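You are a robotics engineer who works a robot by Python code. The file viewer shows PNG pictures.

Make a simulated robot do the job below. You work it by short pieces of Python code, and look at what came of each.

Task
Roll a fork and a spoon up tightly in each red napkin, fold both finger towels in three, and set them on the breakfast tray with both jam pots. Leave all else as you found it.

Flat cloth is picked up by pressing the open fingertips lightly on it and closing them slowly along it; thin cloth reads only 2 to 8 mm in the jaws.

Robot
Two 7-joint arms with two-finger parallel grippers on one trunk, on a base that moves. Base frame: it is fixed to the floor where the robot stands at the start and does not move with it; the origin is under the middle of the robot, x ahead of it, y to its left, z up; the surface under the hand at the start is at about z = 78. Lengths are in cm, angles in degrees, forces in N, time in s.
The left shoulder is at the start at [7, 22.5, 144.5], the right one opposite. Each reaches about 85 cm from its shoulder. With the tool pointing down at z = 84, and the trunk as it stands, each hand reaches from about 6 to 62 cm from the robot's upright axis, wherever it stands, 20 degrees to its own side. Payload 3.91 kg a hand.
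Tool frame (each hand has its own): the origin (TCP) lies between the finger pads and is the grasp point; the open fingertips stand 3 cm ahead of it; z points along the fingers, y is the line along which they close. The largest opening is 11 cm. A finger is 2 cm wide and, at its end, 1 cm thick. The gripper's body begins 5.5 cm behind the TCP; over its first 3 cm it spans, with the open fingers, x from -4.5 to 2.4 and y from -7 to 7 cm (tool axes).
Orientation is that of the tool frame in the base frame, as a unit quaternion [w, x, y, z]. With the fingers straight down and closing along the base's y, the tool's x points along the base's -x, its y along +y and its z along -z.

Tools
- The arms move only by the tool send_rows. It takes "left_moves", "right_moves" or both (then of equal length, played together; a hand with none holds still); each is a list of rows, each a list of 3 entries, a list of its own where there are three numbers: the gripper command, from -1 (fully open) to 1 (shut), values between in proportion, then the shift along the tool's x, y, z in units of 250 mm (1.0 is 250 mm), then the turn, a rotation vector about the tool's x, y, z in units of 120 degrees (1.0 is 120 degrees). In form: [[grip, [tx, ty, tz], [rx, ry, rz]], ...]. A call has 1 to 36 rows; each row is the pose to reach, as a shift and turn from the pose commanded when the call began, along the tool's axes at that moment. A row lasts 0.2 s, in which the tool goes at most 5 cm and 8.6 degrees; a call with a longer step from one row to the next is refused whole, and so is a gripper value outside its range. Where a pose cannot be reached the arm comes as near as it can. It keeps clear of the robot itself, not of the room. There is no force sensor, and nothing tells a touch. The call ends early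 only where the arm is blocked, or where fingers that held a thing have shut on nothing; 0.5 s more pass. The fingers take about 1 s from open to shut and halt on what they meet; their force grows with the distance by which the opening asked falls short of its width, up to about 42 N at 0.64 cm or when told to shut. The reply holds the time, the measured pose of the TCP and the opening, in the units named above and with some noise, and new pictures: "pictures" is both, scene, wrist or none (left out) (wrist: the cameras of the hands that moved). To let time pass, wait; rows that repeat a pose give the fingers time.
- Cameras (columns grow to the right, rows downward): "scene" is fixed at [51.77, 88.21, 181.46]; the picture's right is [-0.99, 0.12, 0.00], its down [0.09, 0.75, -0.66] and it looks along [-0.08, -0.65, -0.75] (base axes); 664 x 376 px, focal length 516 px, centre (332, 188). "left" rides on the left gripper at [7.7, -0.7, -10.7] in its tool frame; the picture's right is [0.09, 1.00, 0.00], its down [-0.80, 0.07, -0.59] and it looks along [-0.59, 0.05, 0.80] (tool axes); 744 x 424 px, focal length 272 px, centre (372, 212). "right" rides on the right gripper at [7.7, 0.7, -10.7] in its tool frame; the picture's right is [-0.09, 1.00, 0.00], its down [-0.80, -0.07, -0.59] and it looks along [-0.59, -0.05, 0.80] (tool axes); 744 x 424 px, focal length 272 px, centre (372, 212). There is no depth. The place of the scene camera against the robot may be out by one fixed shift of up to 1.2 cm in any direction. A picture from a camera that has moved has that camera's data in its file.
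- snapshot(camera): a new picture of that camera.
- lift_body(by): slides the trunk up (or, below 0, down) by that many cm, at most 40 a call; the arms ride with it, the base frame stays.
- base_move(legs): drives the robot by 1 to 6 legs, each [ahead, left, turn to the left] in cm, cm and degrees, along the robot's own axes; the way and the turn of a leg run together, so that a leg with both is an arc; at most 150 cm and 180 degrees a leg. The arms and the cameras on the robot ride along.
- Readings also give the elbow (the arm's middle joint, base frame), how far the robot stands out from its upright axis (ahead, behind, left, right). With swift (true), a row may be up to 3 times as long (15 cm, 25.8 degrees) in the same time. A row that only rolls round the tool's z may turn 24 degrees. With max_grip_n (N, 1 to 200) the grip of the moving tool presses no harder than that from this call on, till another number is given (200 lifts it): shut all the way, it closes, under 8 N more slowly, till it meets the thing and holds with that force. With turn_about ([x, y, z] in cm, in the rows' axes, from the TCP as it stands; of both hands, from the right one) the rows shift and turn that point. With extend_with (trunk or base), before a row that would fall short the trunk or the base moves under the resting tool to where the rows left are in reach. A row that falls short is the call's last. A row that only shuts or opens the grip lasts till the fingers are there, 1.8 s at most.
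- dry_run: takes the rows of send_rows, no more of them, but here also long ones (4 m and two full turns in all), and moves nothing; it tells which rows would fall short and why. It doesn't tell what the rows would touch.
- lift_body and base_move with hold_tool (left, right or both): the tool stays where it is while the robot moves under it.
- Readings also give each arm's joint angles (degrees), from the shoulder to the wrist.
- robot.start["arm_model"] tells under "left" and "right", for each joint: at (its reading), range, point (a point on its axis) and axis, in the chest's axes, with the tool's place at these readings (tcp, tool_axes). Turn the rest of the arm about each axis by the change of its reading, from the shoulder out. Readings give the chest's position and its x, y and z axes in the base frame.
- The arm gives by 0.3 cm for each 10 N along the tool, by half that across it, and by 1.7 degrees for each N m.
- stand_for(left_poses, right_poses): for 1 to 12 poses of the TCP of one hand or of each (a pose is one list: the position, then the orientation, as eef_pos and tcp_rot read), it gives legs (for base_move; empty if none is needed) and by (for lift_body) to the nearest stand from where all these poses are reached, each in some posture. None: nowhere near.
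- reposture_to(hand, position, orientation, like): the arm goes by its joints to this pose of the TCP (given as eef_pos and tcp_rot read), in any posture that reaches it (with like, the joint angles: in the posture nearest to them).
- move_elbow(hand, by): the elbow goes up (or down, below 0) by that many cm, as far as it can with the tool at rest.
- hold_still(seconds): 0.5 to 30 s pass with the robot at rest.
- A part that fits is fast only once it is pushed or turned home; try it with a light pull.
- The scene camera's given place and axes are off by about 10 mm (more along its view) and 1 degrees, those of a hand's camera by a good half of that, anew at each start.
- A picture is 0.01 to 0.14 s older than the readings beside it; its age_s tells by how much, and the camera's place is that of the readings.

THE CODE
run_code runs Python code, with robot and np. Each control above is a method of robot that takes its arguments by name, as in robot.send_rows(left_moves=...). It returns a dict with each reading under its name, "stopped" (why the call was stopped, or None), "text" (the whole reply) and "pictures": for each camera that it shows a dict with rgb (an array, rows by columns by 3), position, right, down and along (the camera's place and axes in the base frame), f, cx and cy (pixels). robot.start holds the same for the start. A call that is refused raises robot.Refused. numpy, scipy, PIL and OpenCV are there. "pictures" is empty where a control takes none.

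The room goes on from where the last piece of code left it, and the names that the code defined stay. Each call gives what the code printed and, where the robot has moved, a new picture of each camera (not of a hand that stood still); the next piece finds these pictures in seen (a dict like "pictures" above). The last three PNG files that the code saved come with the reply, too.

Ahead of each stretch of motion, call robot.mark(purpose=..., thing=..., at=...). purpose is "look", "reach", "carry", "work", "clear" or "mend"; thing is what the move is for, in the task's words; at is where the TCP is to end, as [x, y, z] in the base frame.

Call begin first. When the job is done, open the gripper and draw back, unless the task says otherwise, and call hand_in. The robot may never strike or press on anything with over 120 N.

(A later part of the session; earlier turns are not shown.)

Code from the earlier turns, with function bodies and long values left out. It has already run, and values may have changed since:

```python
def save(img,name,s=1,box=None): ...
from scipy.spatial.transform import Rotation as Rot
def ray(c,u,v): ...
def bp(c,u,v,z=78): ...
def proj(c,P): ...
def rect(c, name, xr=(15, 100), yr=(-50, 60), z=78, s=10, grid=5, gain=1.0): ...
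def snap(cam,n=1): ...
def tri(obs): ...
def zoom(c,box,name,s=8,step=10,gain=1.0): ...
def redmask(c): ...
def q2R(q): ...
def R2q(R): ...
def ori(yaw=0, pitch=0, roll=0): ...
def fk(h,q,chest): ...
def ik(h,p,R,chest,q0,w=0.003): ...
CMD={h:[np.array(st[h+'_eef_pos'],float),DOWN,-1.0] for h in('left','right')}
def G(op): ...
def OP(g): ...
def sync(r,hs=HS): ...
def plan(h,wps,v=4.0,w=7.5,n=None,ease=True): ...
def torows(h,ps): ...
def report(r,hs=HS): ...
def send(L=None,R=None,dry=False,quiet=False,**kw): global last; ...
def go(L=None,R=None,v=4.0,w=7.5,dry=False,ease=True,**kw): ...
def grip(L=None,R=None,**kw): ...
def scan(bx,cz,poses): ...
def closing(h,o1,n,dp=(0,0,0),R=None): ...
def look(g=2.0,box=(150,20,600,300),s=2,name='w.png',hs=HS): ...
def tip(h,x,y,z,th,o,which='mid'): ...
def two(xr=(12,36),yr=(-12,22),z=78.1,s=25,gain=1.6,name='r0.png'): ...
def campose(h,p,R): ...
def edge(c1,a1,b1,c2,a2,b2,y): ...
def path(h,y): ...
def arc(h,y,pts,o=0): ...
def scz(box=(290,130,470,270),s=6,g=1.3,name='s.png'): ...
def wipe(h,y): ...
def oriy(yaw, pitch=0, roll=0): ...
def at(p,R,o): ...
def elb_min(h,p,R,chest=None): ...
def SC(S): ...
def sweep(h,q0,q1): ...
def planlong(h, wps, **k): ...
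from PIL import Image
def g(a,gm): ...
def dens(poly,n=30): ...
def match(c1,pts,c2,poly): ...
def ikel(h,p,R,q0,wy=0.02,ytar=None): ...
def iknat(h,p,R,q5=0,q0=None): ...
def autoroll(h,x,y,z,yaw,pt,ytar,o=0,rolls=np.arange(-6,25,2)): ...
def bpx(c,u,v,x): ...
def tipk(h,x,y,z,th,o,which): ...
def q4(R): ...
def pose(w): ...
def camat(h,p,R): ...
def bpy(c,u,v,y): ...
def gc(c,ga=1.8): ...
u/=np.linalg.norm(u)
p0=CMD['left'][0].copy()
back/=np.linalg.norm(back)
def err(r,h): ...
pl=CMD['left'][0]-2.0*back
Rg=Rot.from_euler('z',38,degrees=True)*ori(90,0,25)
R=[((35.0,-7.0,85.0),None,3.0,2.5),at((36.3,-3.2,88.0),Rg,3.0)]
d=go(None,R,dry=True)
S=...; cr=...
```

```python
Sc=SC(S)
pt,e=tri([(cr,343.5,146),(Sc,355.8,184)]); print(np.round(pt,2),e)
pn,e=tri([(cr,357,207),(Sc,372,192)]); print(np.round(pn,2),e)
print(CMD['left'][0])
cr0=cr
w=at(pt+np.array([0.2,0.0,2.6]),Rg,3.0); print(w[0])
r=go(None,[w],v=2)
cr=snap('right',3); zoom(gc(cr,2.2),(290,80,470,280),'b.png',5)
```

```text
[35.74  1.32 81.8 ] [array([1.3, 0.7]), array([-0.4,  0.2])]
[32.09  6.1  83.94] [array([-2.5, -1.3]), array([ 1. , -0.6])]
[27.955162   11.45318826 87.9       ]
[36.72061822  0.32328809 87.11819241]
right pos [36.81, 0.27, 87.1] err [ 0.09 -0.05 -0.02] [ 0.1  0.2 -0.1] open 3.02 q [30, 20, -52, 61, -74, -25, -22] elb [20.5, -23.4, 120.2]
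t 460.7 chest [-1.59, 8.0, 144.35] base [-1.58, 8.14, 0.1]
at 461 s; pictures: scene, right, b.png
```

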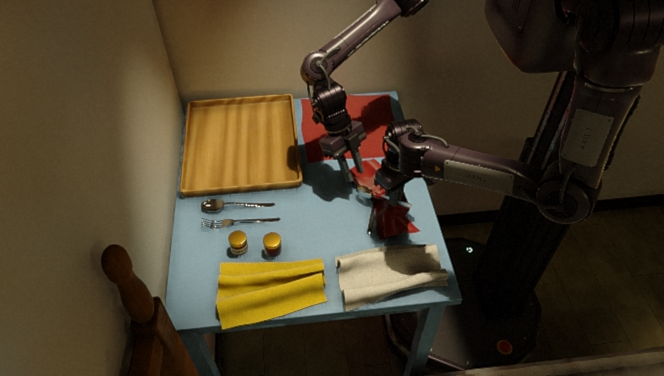

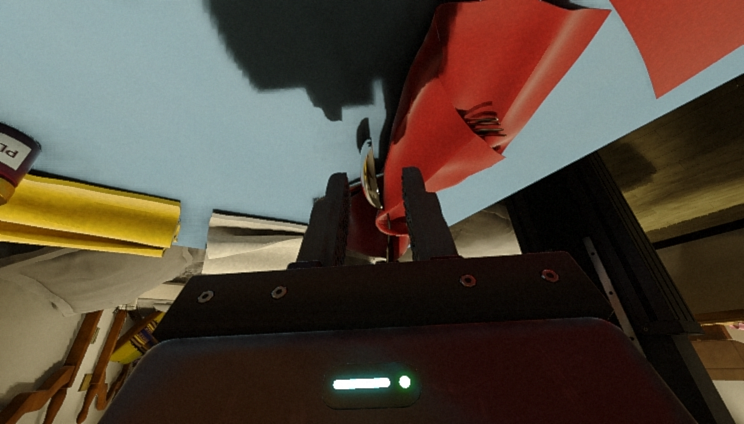

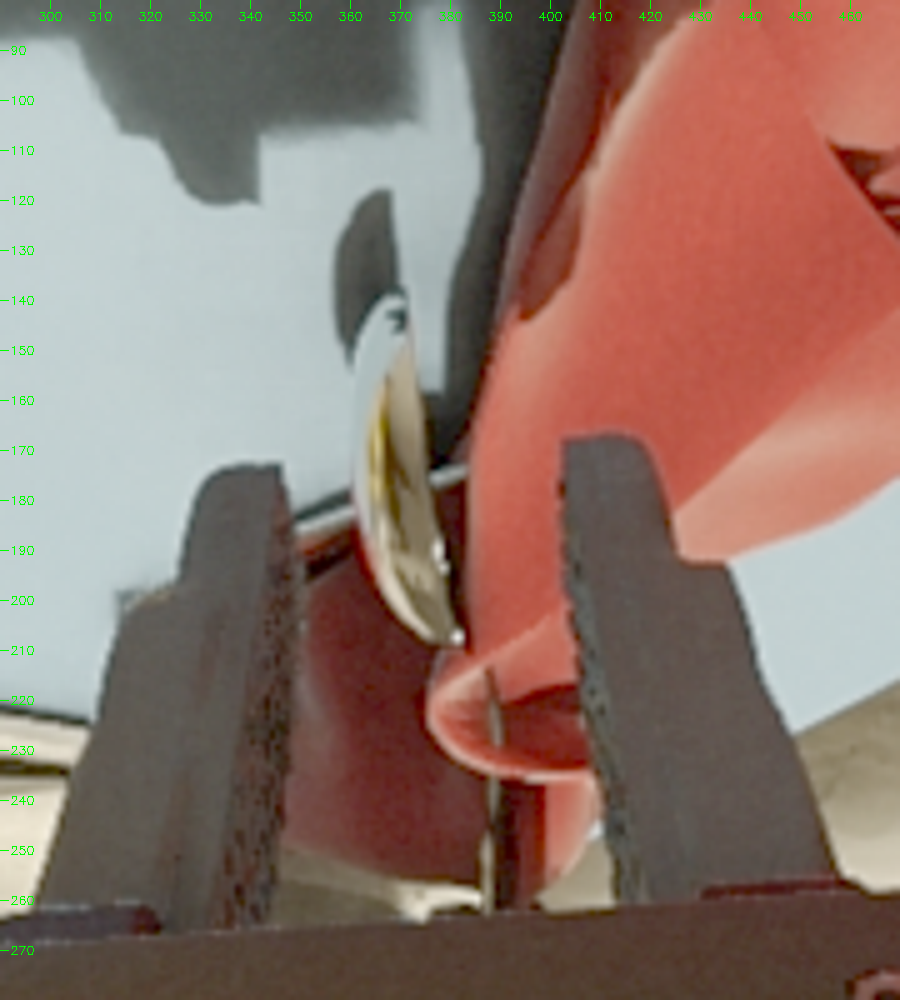

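```python
pt,e=tri([(cr0,343.5,146),(cr,370,139)]); print(np.round(pt,2),e)
pu,e=tri([(cr0,352,201),(cr,380,209)]); print(np.round(pu,2),e)
ax=(pu-pt); ax[2]=0; ax/=np.linalg.norm(ax); nrm=np.array([ax[1],-ax[0],0]); print(ax,nrm)
tp=pt+1.9*ax+0.15*nrm+[0,0,0.2]
r=go(None,[at(tp+[0.5,-0.6,1.8],Rg,1.9),at(tp,Rg,1.9)],v=1.2)
c=snap('right',2); a=zoom(gc(c,2.2),(290,80,470,280),None,4)
r=grip(R=0,max_grip_n=25)
c=snap('right',2); b=zoom(gc(c,2.2),(290,80,470,280),None,4); Image.fromarray(np.hstack([a,b])).save('b.png'); S=scz((310,130,440,250),7)
```

```text
[35.76  1.63 81.26] [array([-0.6, -2.2]), array([0.7, 2.8])]
[32.92  5.03 84.  ] [array([ 0.5, -1.9]), array([-0.7,  2.4])]
[-0.64167799  0.76697415  0.        ] [0.76697415 0.64167799 0.        ]
right pos [35.48, 2.14, 84.11] err [ 0.04 -0.05 -0.07] [ 0.1  0.3 -0.3] open 1.93 q [29, 17, -54, 56, -69, -25, -26] elb [20.2, -21.7, 119.5]
t 466.2 chest [-1.6, 8.02, 144.34] base [-1.58, 8.14, 0.1]
right pos [35.65, 2.19, 84.15] err [ 0.21  0.   -0.03] [ 0.4 -0.2 -0.4] open 0.95 q [29, 17, -54, 56, -68, -25, -26] elb [20.2, -21.8, 119.4]
t 467.6 chest [-1.59, 8.03, 144.34] base [-1.58, 8.14, 0.1]
at 469 s; pictures: scene, right, b.png, s.png
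```

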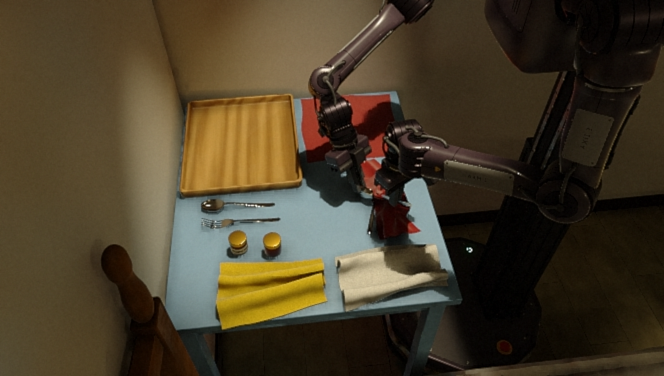

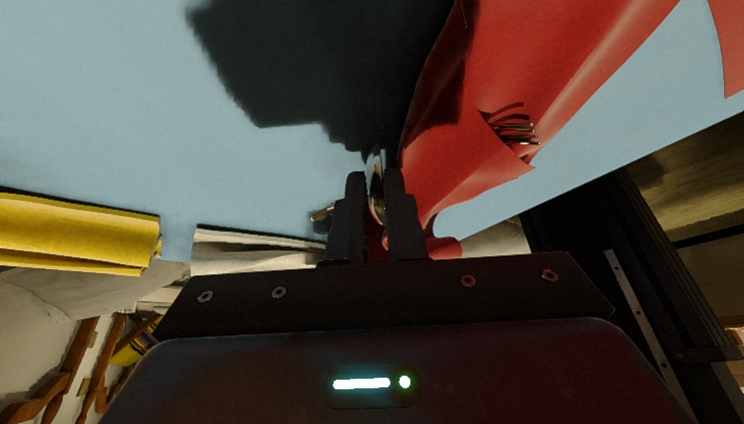

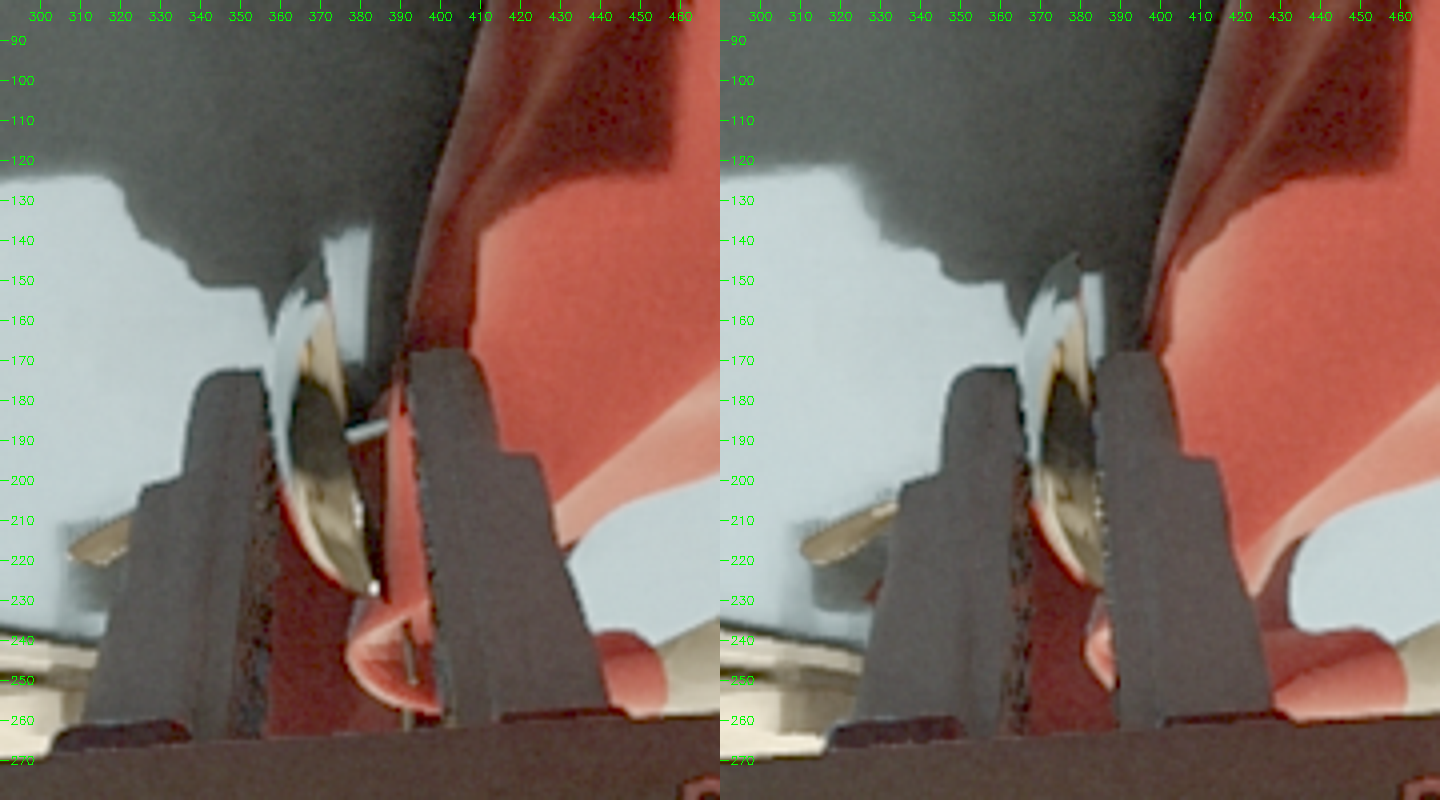

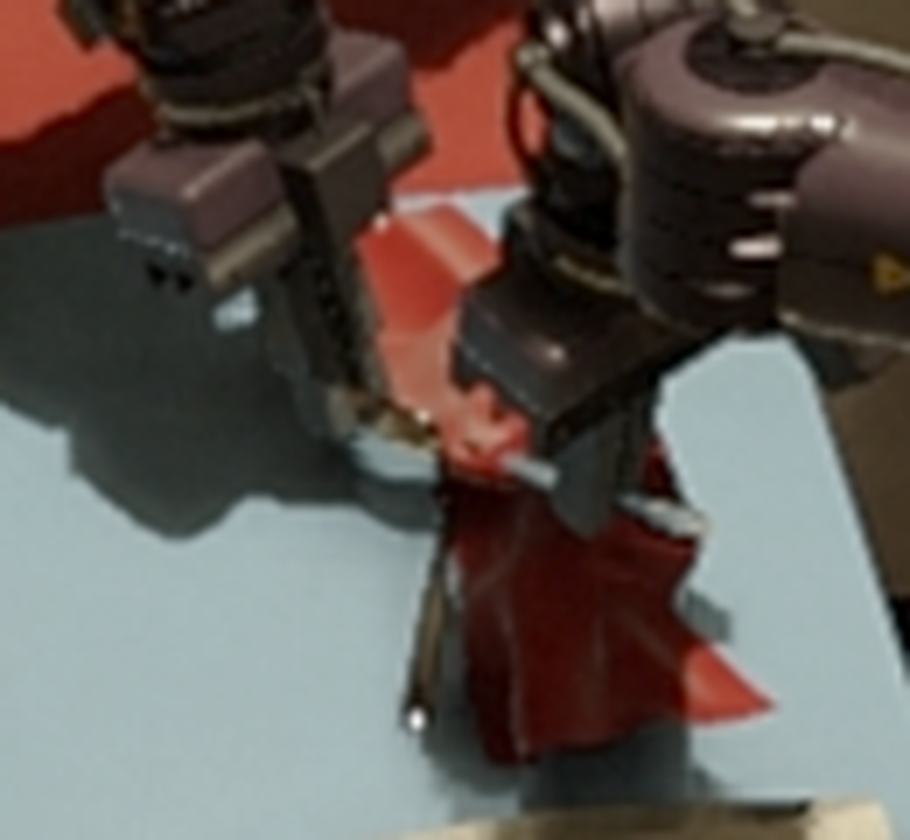

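```python
r=grip(L=0,max_grip_n=4)
out=-back
r=go(None,[(CMD['right'][0]+6.5*out+[0,0,0.3],None,None)],v=1.0)
print(r['left_opening'],np.round(err(r,'left'),2))
look(2.0,(200,20,560,300),2); S=scz((290,130,440,250),6)
```

```text
time: 470.4
left_eef_pos: [27.97, 11.55, 88.01]
left_tcp_rot: [0.002, 0.486, 0.874, -0.001]
left_opening: 0.27
left_joint angles: [-3.0, 13.4, -39.4, 92.3, -43.5, -77.8, 25.2]
left_elbow: [4.9, 36.3, 114.8]
right_eef_pos: [35.56, 2.05, 84.17]
right_tcp_rot: [-0.096, 0.877, -0.429, -0.195]
right_opening: 0.0
right_joint angles: [29.1, 17.3, -54.3, 56.0, -68.7, -25.3, -25.5]
right_elbow: [20.2, -21.8, 119.5]
left joints allow a turn about the tool's z of: [300.0, -210.0]
trunk travel left (down, up): [-93.9, 0.1]
robot x, y, heading: [-1.58, 8.14, 0.1]
stands out: [49.0, 26.0, 36.0, 38.0]
chest position: [-1.61, 8.03, 144.34]
chest axes: [[1.0, 0.0024, -0.0028], [-0.0024, 1.0, 0.0002], [0.0028, -0.0002, 1.0]]
stopped in row 1 (right hand): the held thing left the tool; the commanded pose is now the measured one
STOPPED stopped in row 1 (right hand): the held thing left the tool; the commanded pose is now the measured one
left pos [27.97, 11.55, 88.01] err [0.01 0.1  0.11] [-0.2 -0.1 -0.2] open 0.27 q [-3, 13, -39, 92, -44, -78, 25] elb [4.9, 36.3, 114.8]
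t 470.4 chest [-1.61, 8.03, 144.34] base [-1.58, 8.14, 0.1]
right pos [38.92, -3.58, 84.51] err [ 0.03 -0.26  0.03] [ 0.1  0.  -0.1] open 0.0 q [34, 20, -53, 49, -71, -21, -31] elb [21.9, -23.1, 121.1]
t 473.1 chest [-1.58, 7.99, 144.34] base [-1.58, 8.14, 0.1]
0.25 [0.   0.06 0.1 ]
at 473 s; pictures: scene, right, w.png, s.png
```

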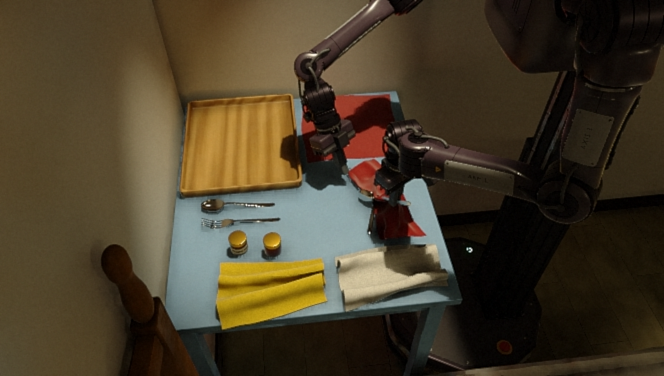

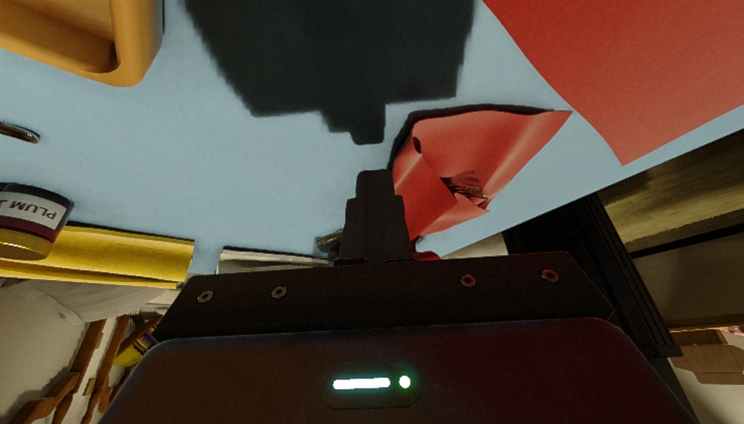

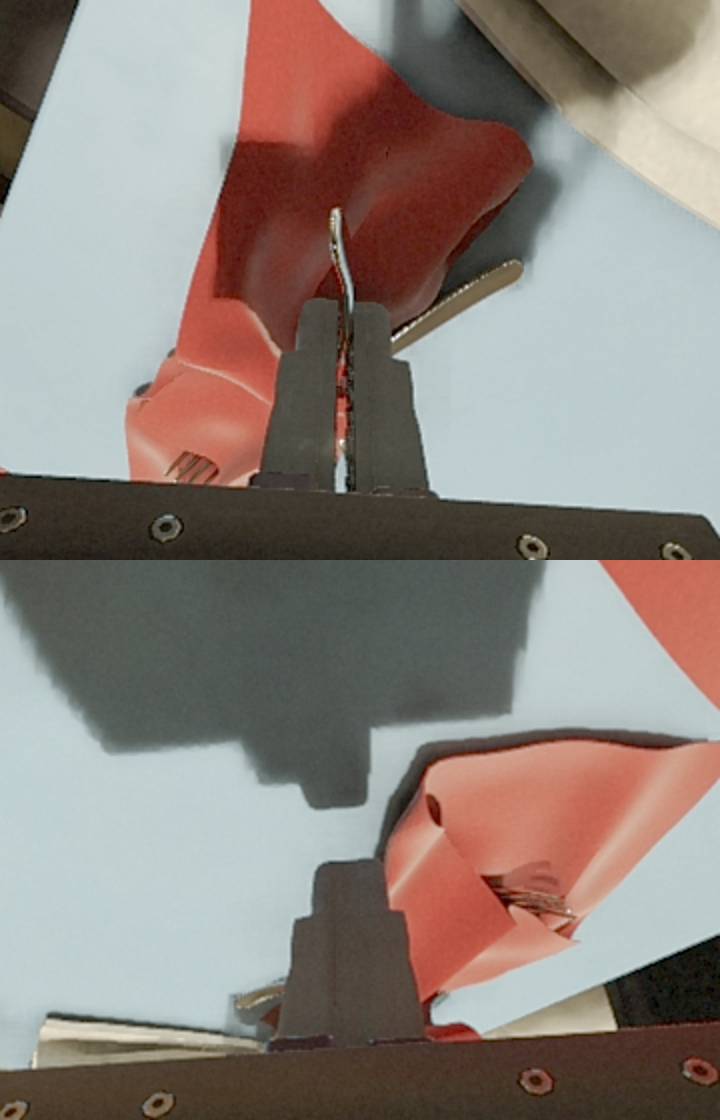

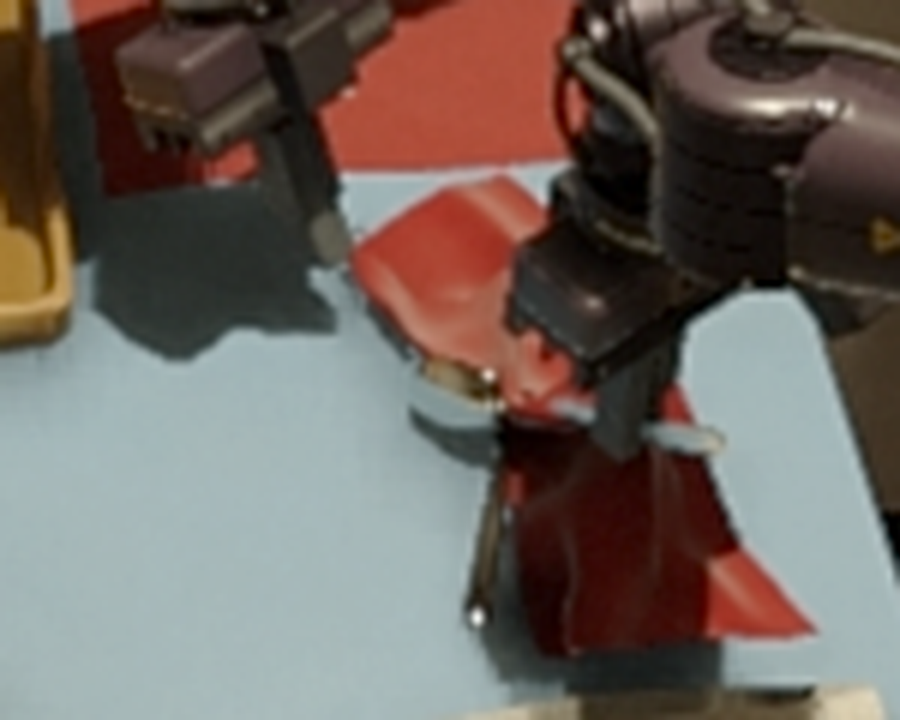

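```python
sync(r,['right']); 
Rz=lambda a:Rot.from_euler('z',a,degrees=True)
robot.mark(purpose='mend',thing='spoon',at=[32,10.7,82.4])
Rl=Rz(52)*ori(-90,22)
L=[at((30.2,10.3,83.5),Rz(47)*ori(-90,10),None),at((31.3,9.7,79.7),Rl,None)+(1.5,)]
R=[at((42.0,-2.0,86.0),Rz(50)*ori(90,0,15),5.0)]
d=go(L,R,dry=True)
if 'every' in d['text']:
    r=go(L,R,v=2,w=6)
    r=grip(L=2.0,max_grip_n=25,quiet=True)
    look(2.0,(200,20,560,300),2); S=scz((290,130,440,250),6)
```

```text
dry 7 every row is in reach
left pos [32.01, 10.7, 82.55] err [0.02 0.11 0.07] [-0.3 -0.2 -0.2] open 0.27 q [2, -5, -9, 65, -51, -71, 19] elb [7.7, 27.8, 114.6]
right pos [42.6, -2.44, 88.91] err [0.01 0.06 0.01] [-0.2 -0.1 -0.3] open 5.0 q [40, 18, -58, 55, -76, -30, -30] elb [24.6, -22.3, 122.9]
t 475.1 chest [-1.56, 7.98, 144.35] base [-1.58, 8.14, 0.1]
at 476 s; pictures: scene, right, left, w.png, s.png
```

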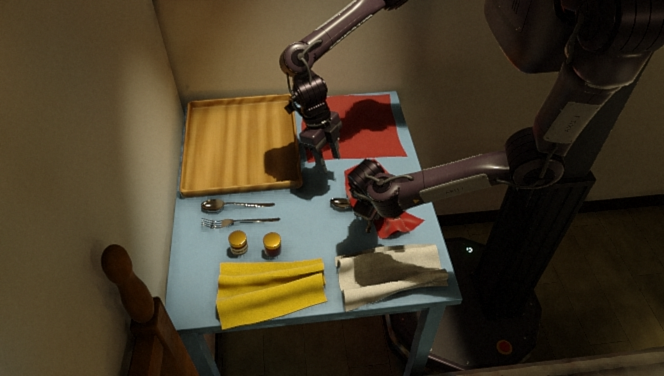

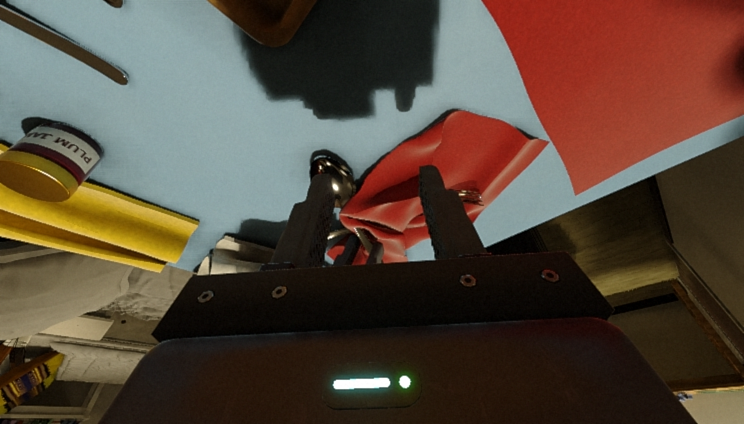

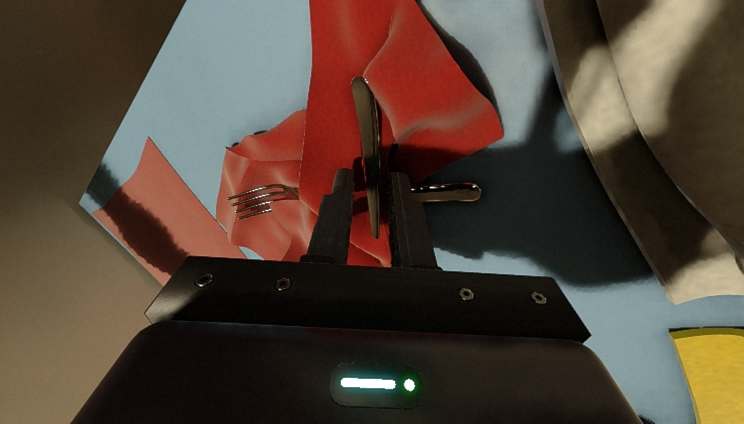

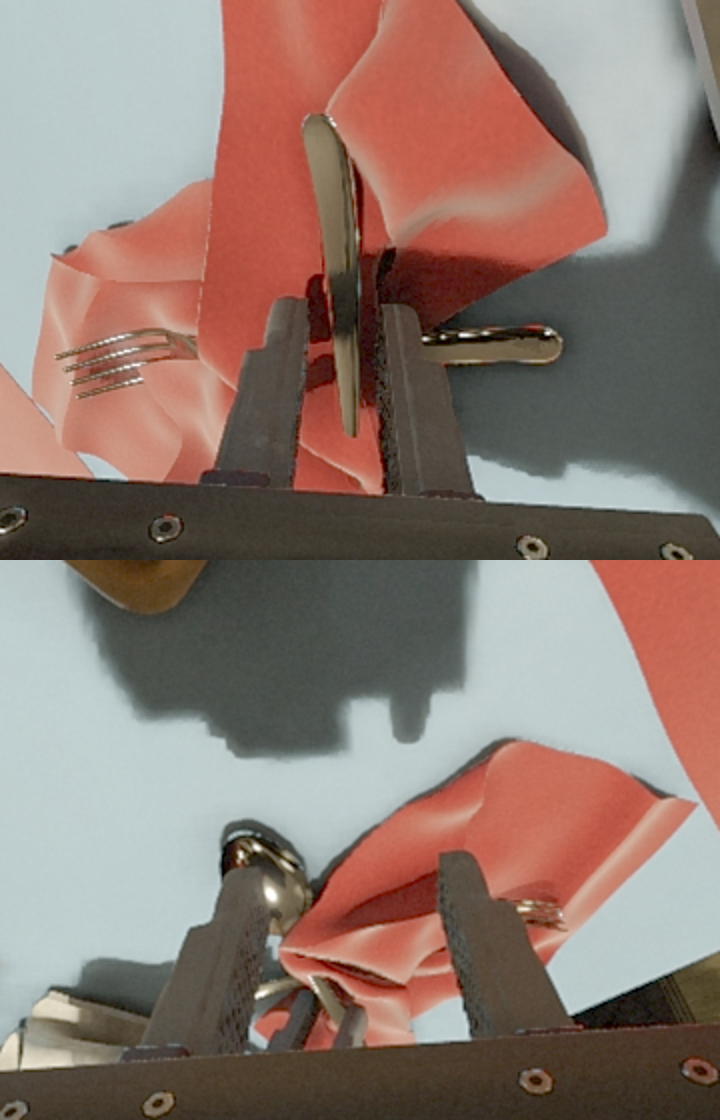

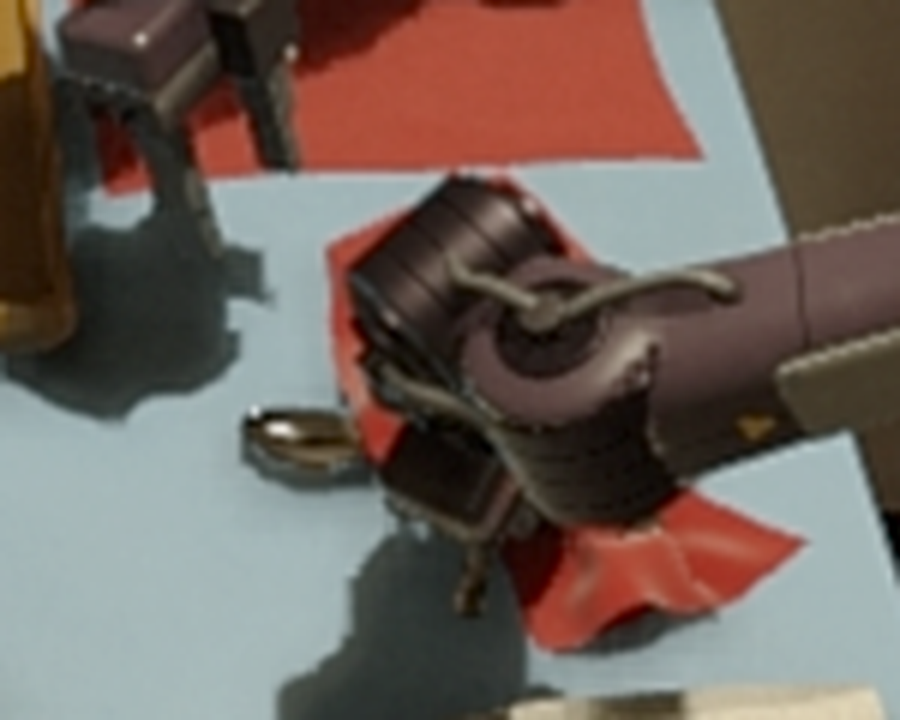

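```python
cr=snap('right',2); Sc=SC(S)
pt,e=tri([(cr,316,154),(Sc,330.5,201)]); print(np.round(pt,2),e)
pc=bp(cr,333,180,79.0); print(pc, bp(Sc,341,202.5,79))
robot.mark(purpose='mend',thing='spoon',at=[39.5,5,86])
L=[at((31.3,10.8,83.5),Rz(48)*ori(-90,15),2.2)+(2.5,),at((25.5,15.5,83.5),ori(-70),3.0)]
R=[at((41.0,3.6,83.5),Rz(62)*ori(90,0,8),5.0)]
d=go(L,R,dry=True)
if 'every' in d['text']:
    r=go(L,R,v=3,w=7)
    cl=snap('left',3); cr=snap('right',3)
    a=rect(gc(cl),None,(18,46),(-8,22),78.6,24,2); b=rect(gc(cr),None,(18,46),(-8,22),79.0,24,2)
    Image.fromarray(np.hstack([a,b])).save('r.png'); S=scz((290,130,440,250),6)
```

```text
[42.56  3.97 79.11] [array([0.4, 0.3]), array([-0.1,  0.1])]
[39.60278293  5.48601306 79.        ] [39.88106516  4.68334595 79.        ]
dry 7 every row is in reach
left pos [25.5, 15.64, 86.5] err [0.   0.14 0.  ] [-0.1  0.1 -0. ] open 2.86 q [-5, 22, -41, 96, -45, -72, 18] elb [3.9, 40.4, 116.0]
right pos [41.48, 3.44, 86.48] err [0.11 0.04 0.01] [-0.  -0.1 -0.3] open 5.0 q [41, 11, -67, 53, -68, -36, -37] elb [25.1, -18.1, 122.3]
t 478.0 chest [-1.55, 8.05, 144.34] base [-1.58, 8.14, 0.1]
at 478 s; pictures: scene, right, left, r.png, s.png
```

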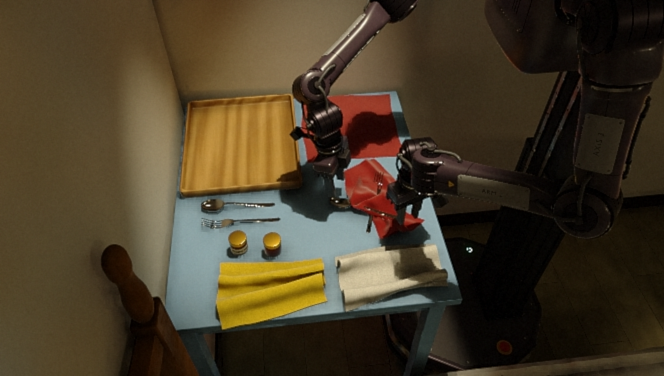

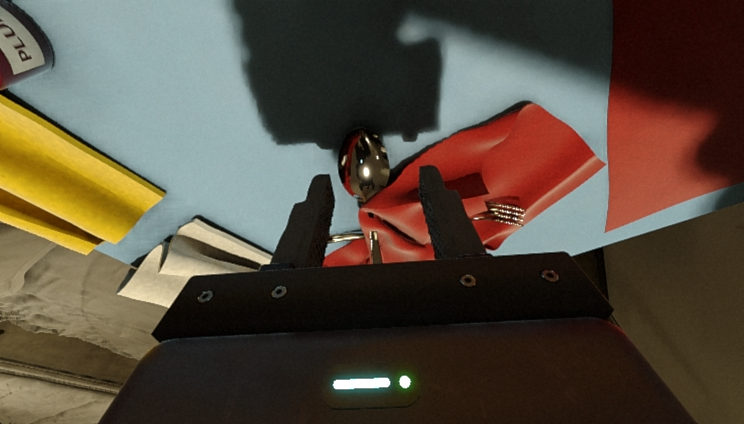

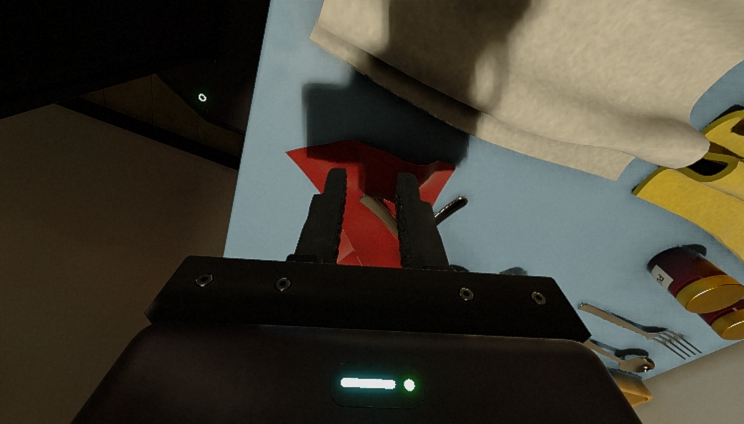

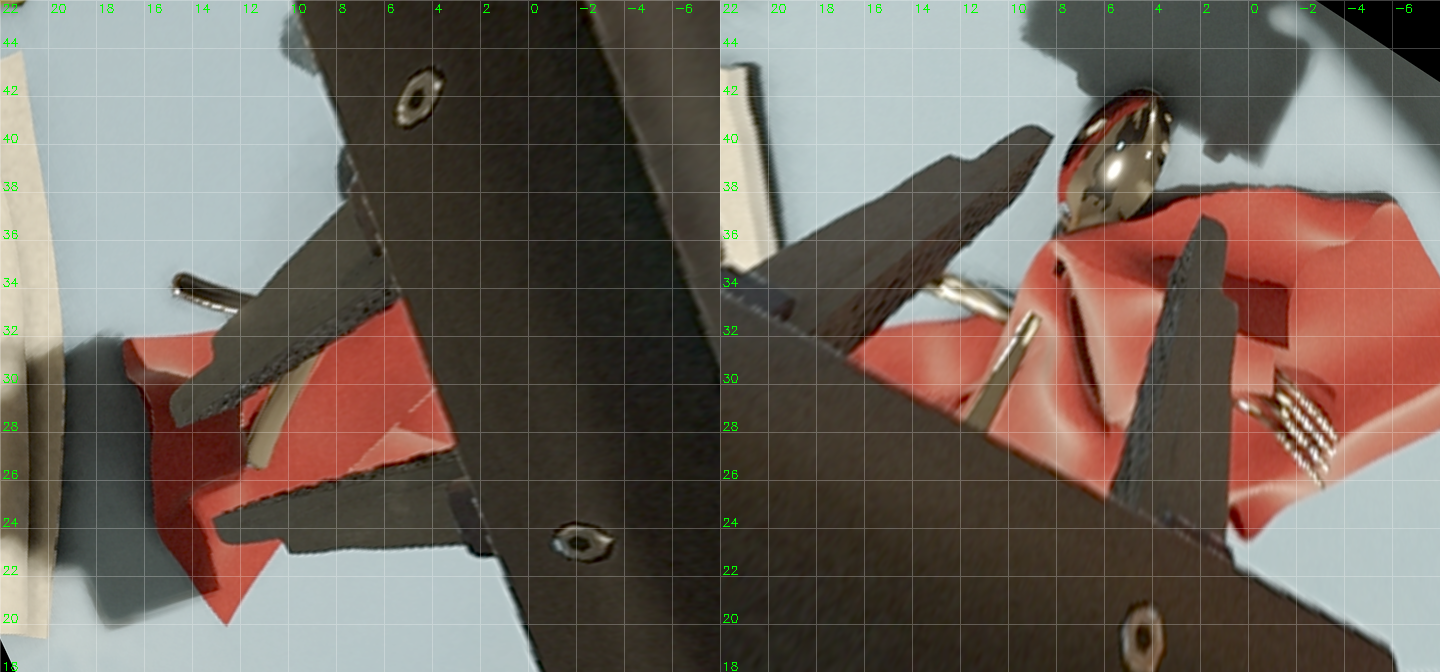

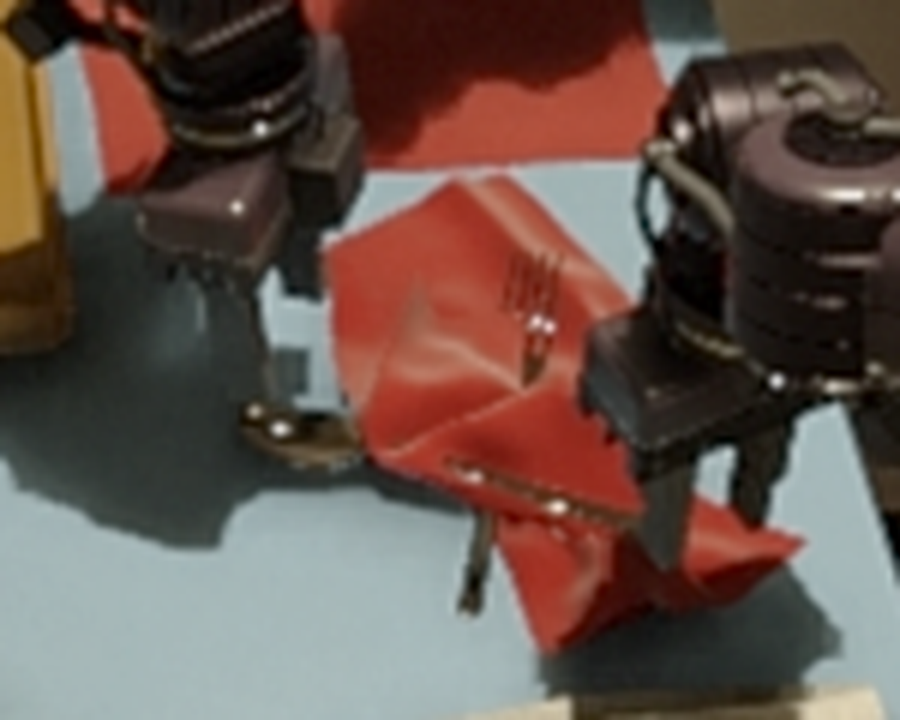

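```python
Rg=Rz(61.5)*ori(90,0,0)
L=[tip('left',23.3,13.3,81.0,0,3.2),tip('left',23.2,13.1,77.9,0,3.2)+(1.5,)]
R=[at((39.8,5.25,80.8),Rg,4.8),at((39.7,5.3,78.4),Rg,4.8)+(1.2,)]
d=go(L,R,dry=True)
if 'every' in d['text']:
    r=go(L,R,v=2.5,w=7)
    look(2.0,(200,60,560,300),2)
```

```text
dry 7 every row is in reach
left pos [23.28, 13.2, 81.18] err [0.08 0.1  0.28] [-0.2 -0.4 -0.2] open 3.17 q [6, 23, -62, 85, -35, -62, 4] elb [8.6, 40.8, 116.3]
right pos [39.84, 5.27, 81.39] err [ 0.14 -0.03 -0.01] [-0.1 -0.1 -0.3] open 4.7 q [37, 7, -75, 50, -52, -40, -40] elb [23.6, -16.3, 120.8]
t 480.3 chest [-1.65, 8.1, 144.35] base [-1.58, 8.14, 0.1]
at 481 s; pictures: scene, right, left, w.png
```

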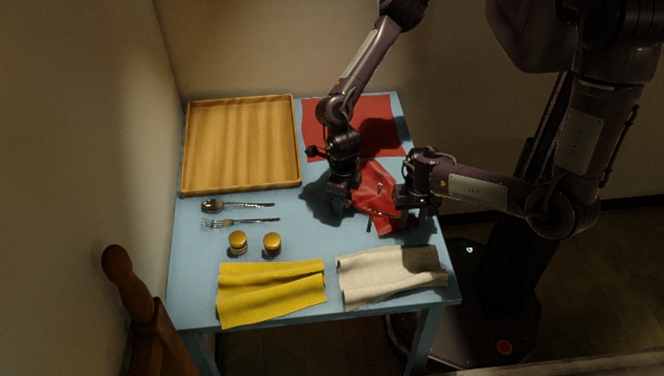

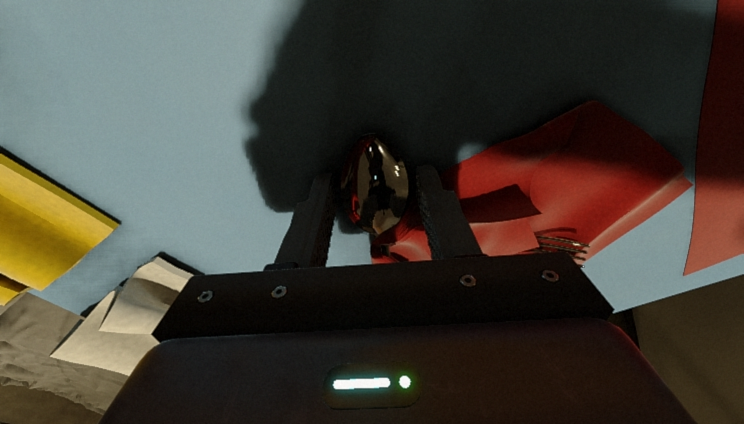

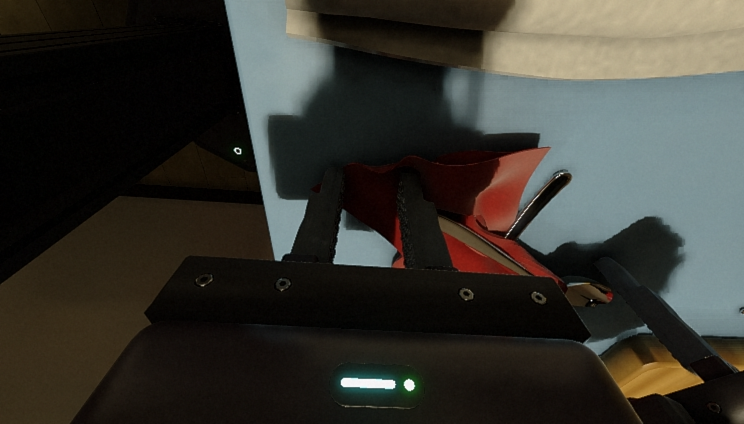

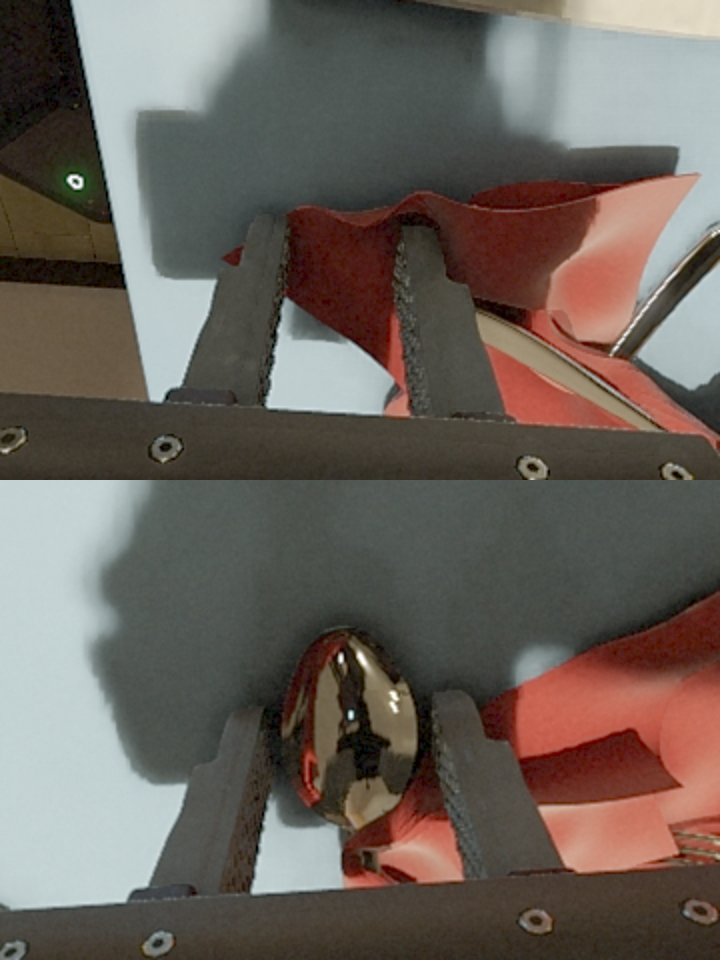

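```python
r=grip(L=0,R=0,max_grip_n=18)
out=np.array([0.875,-0.48,0])
if r['right_opening']>2.5 and not r['stopped']:
    r=go([(CMD['left'][0]+[-0.5,0.3,1.0],None,None)],[(CMD['right'][0]+1.0*out+[0,0,1.5],None,None),(CMD['right'][0]+5*out+[0,0,2.5],None,None)],v=1.2)
look(2.0,(200,60,560,300),2); S=scz((290,130,440,250),6)
```

```text
time: 487.3
left_eef_pos: [23.46, 13.21, 81.22]
left_tcp_rot: [0.005, 0.708, 0.706, -0.001]
left_opening: 0.0
left_joint angles: [5.7, 23.4, -61.3, 85.0, -35.1, -61.6, 4.2]
left_elbow: [8.6, 40.9, 116.3]
right_eef_pos: [39.81, 5.35, 81.44]
right_tcp_rot: [0.004, 0.969, -0.248, 0.001]
right_opening: 1.24
right_joint angles: [37.2, 7.2, -74.8, 49.8, -52.9, -40.5, -39.9]
right_elbow: [23.6, -16.2, 120.8]
left joints allow a turn about the tool's z of: [260.0, -180.0]
right joints allow a turn about the tool's z of: [210.0, -190.0]
trunk travel left (down, up): [-93.9, 0.1]
robot x, y, heading: [-1.59, 8.14, 0.1]
stands out: [51.0, 26.0, 41.0, 32.0]
chest position: [-1.61, 8.1, 144.33]
chest axes: [[1.0, 0.0024, -0.0029], [-0.0024, 1.0, -0.0003], [0.0029, 0.0003, 1.0]]
stopped in row 1 (right hand): the held thing left the tool; the commanded pose is now the measured one
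STOPPED stopped in row 1 (right hand): the held thing left the tool; the commanded pose is now the measured one
left pos [23.46, 13.21, 81.22] err [0.26 0.11 0.32] [-0.5 -0.3 -0.2] open 0.0 q [6, 23, -61, 85, -35, -62, 4] elb [8.6, 40.9, 116.3]
right pos [39.81, 5.35, 81.44] err [0.11 0.05 0.04] [-0.5  0.  -0.2] open 1.24 q [37, 7, -75, 50, -53, -40, -40] elb [23.6, -16.2, 120.8]
t 487.3 chest [-1.61, 8.1, 144.33] base [-1.59, 8.14, 0.1]
at 488 s; pictures: scene, right, left, w.png, s.png
```

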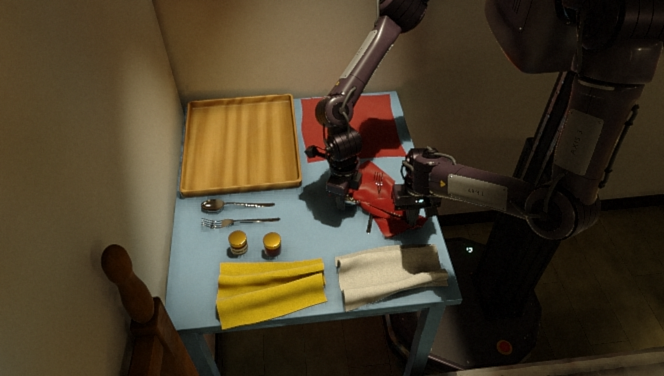

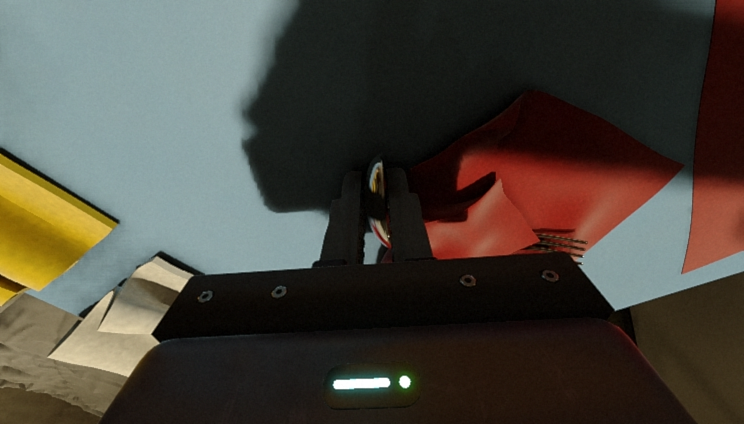

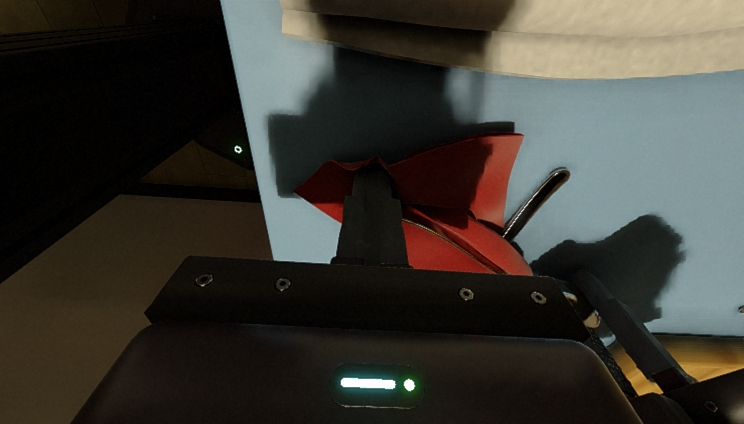

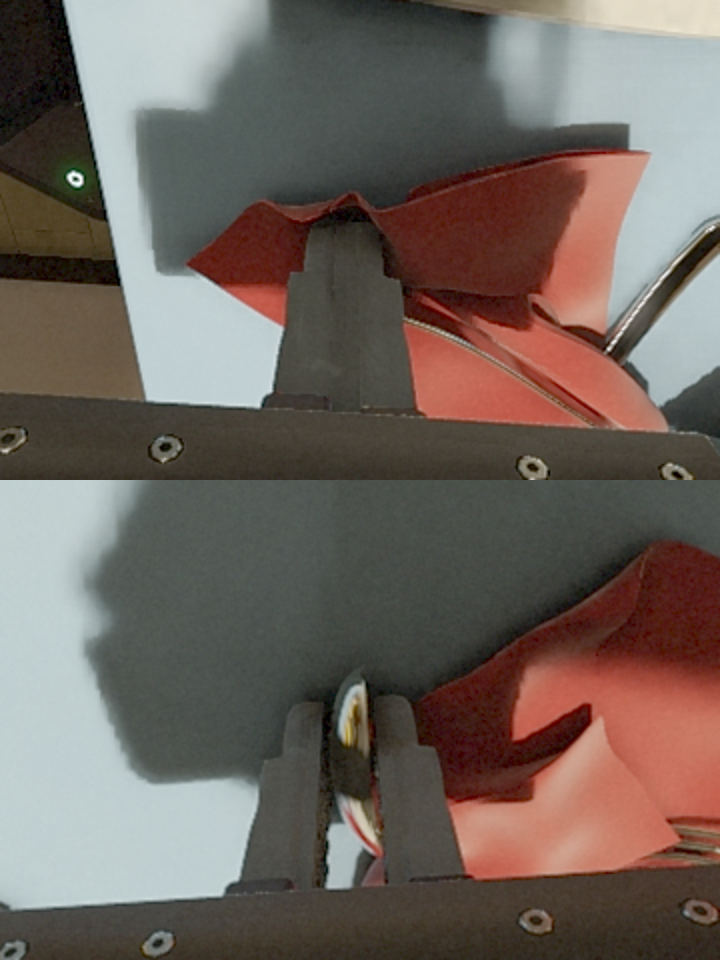

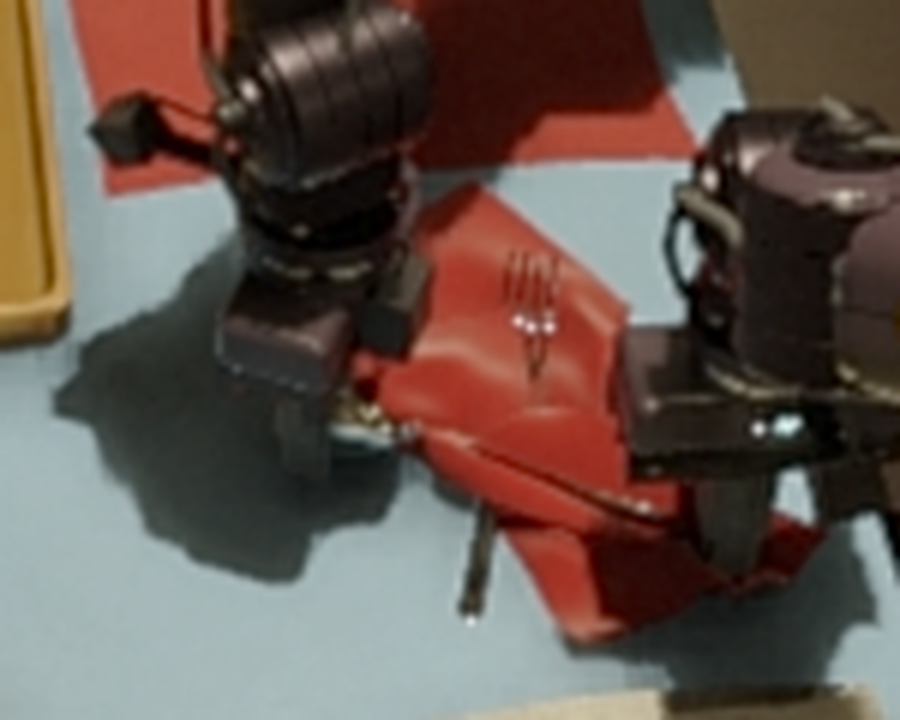

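```python
sync(r)
r=go([(CMD['left'][0]+[0,0,-0.3],None,None)],[(CMD['right'][0]+0.5*out+[0,0,1.0],None,None),(CMD['right'][0]+5*out+[0,0,2.0],None,None)],v=1.2)
look(2.0,(200,60,560,300),2); S=scz((290,130,440,250),6)
```

```text
left pos [23.6, 13.12, 81.14] err [ 0.14 -0.09  0.22] [-0.1 -0.1  0. ] open 0.0 q [6, 23, -61, 85, -35, -62, 4] elb [8.7, 40.8, 116.3]
right pos [44.18, 2.93, 83.49] err [-0.01 -0.02  0.05] [-0.  -0.1  0. ] open 1.22 q [42, 8, -72, 46, -56, -38, -42] elb [25.41, -16.5, 122.3]
t 491.7 chest [-1.58, 8.08, 144.35] base [-1.58, 8.14, 0.1]
at 492 s; pictures: scene, right, w.png, s.png
```

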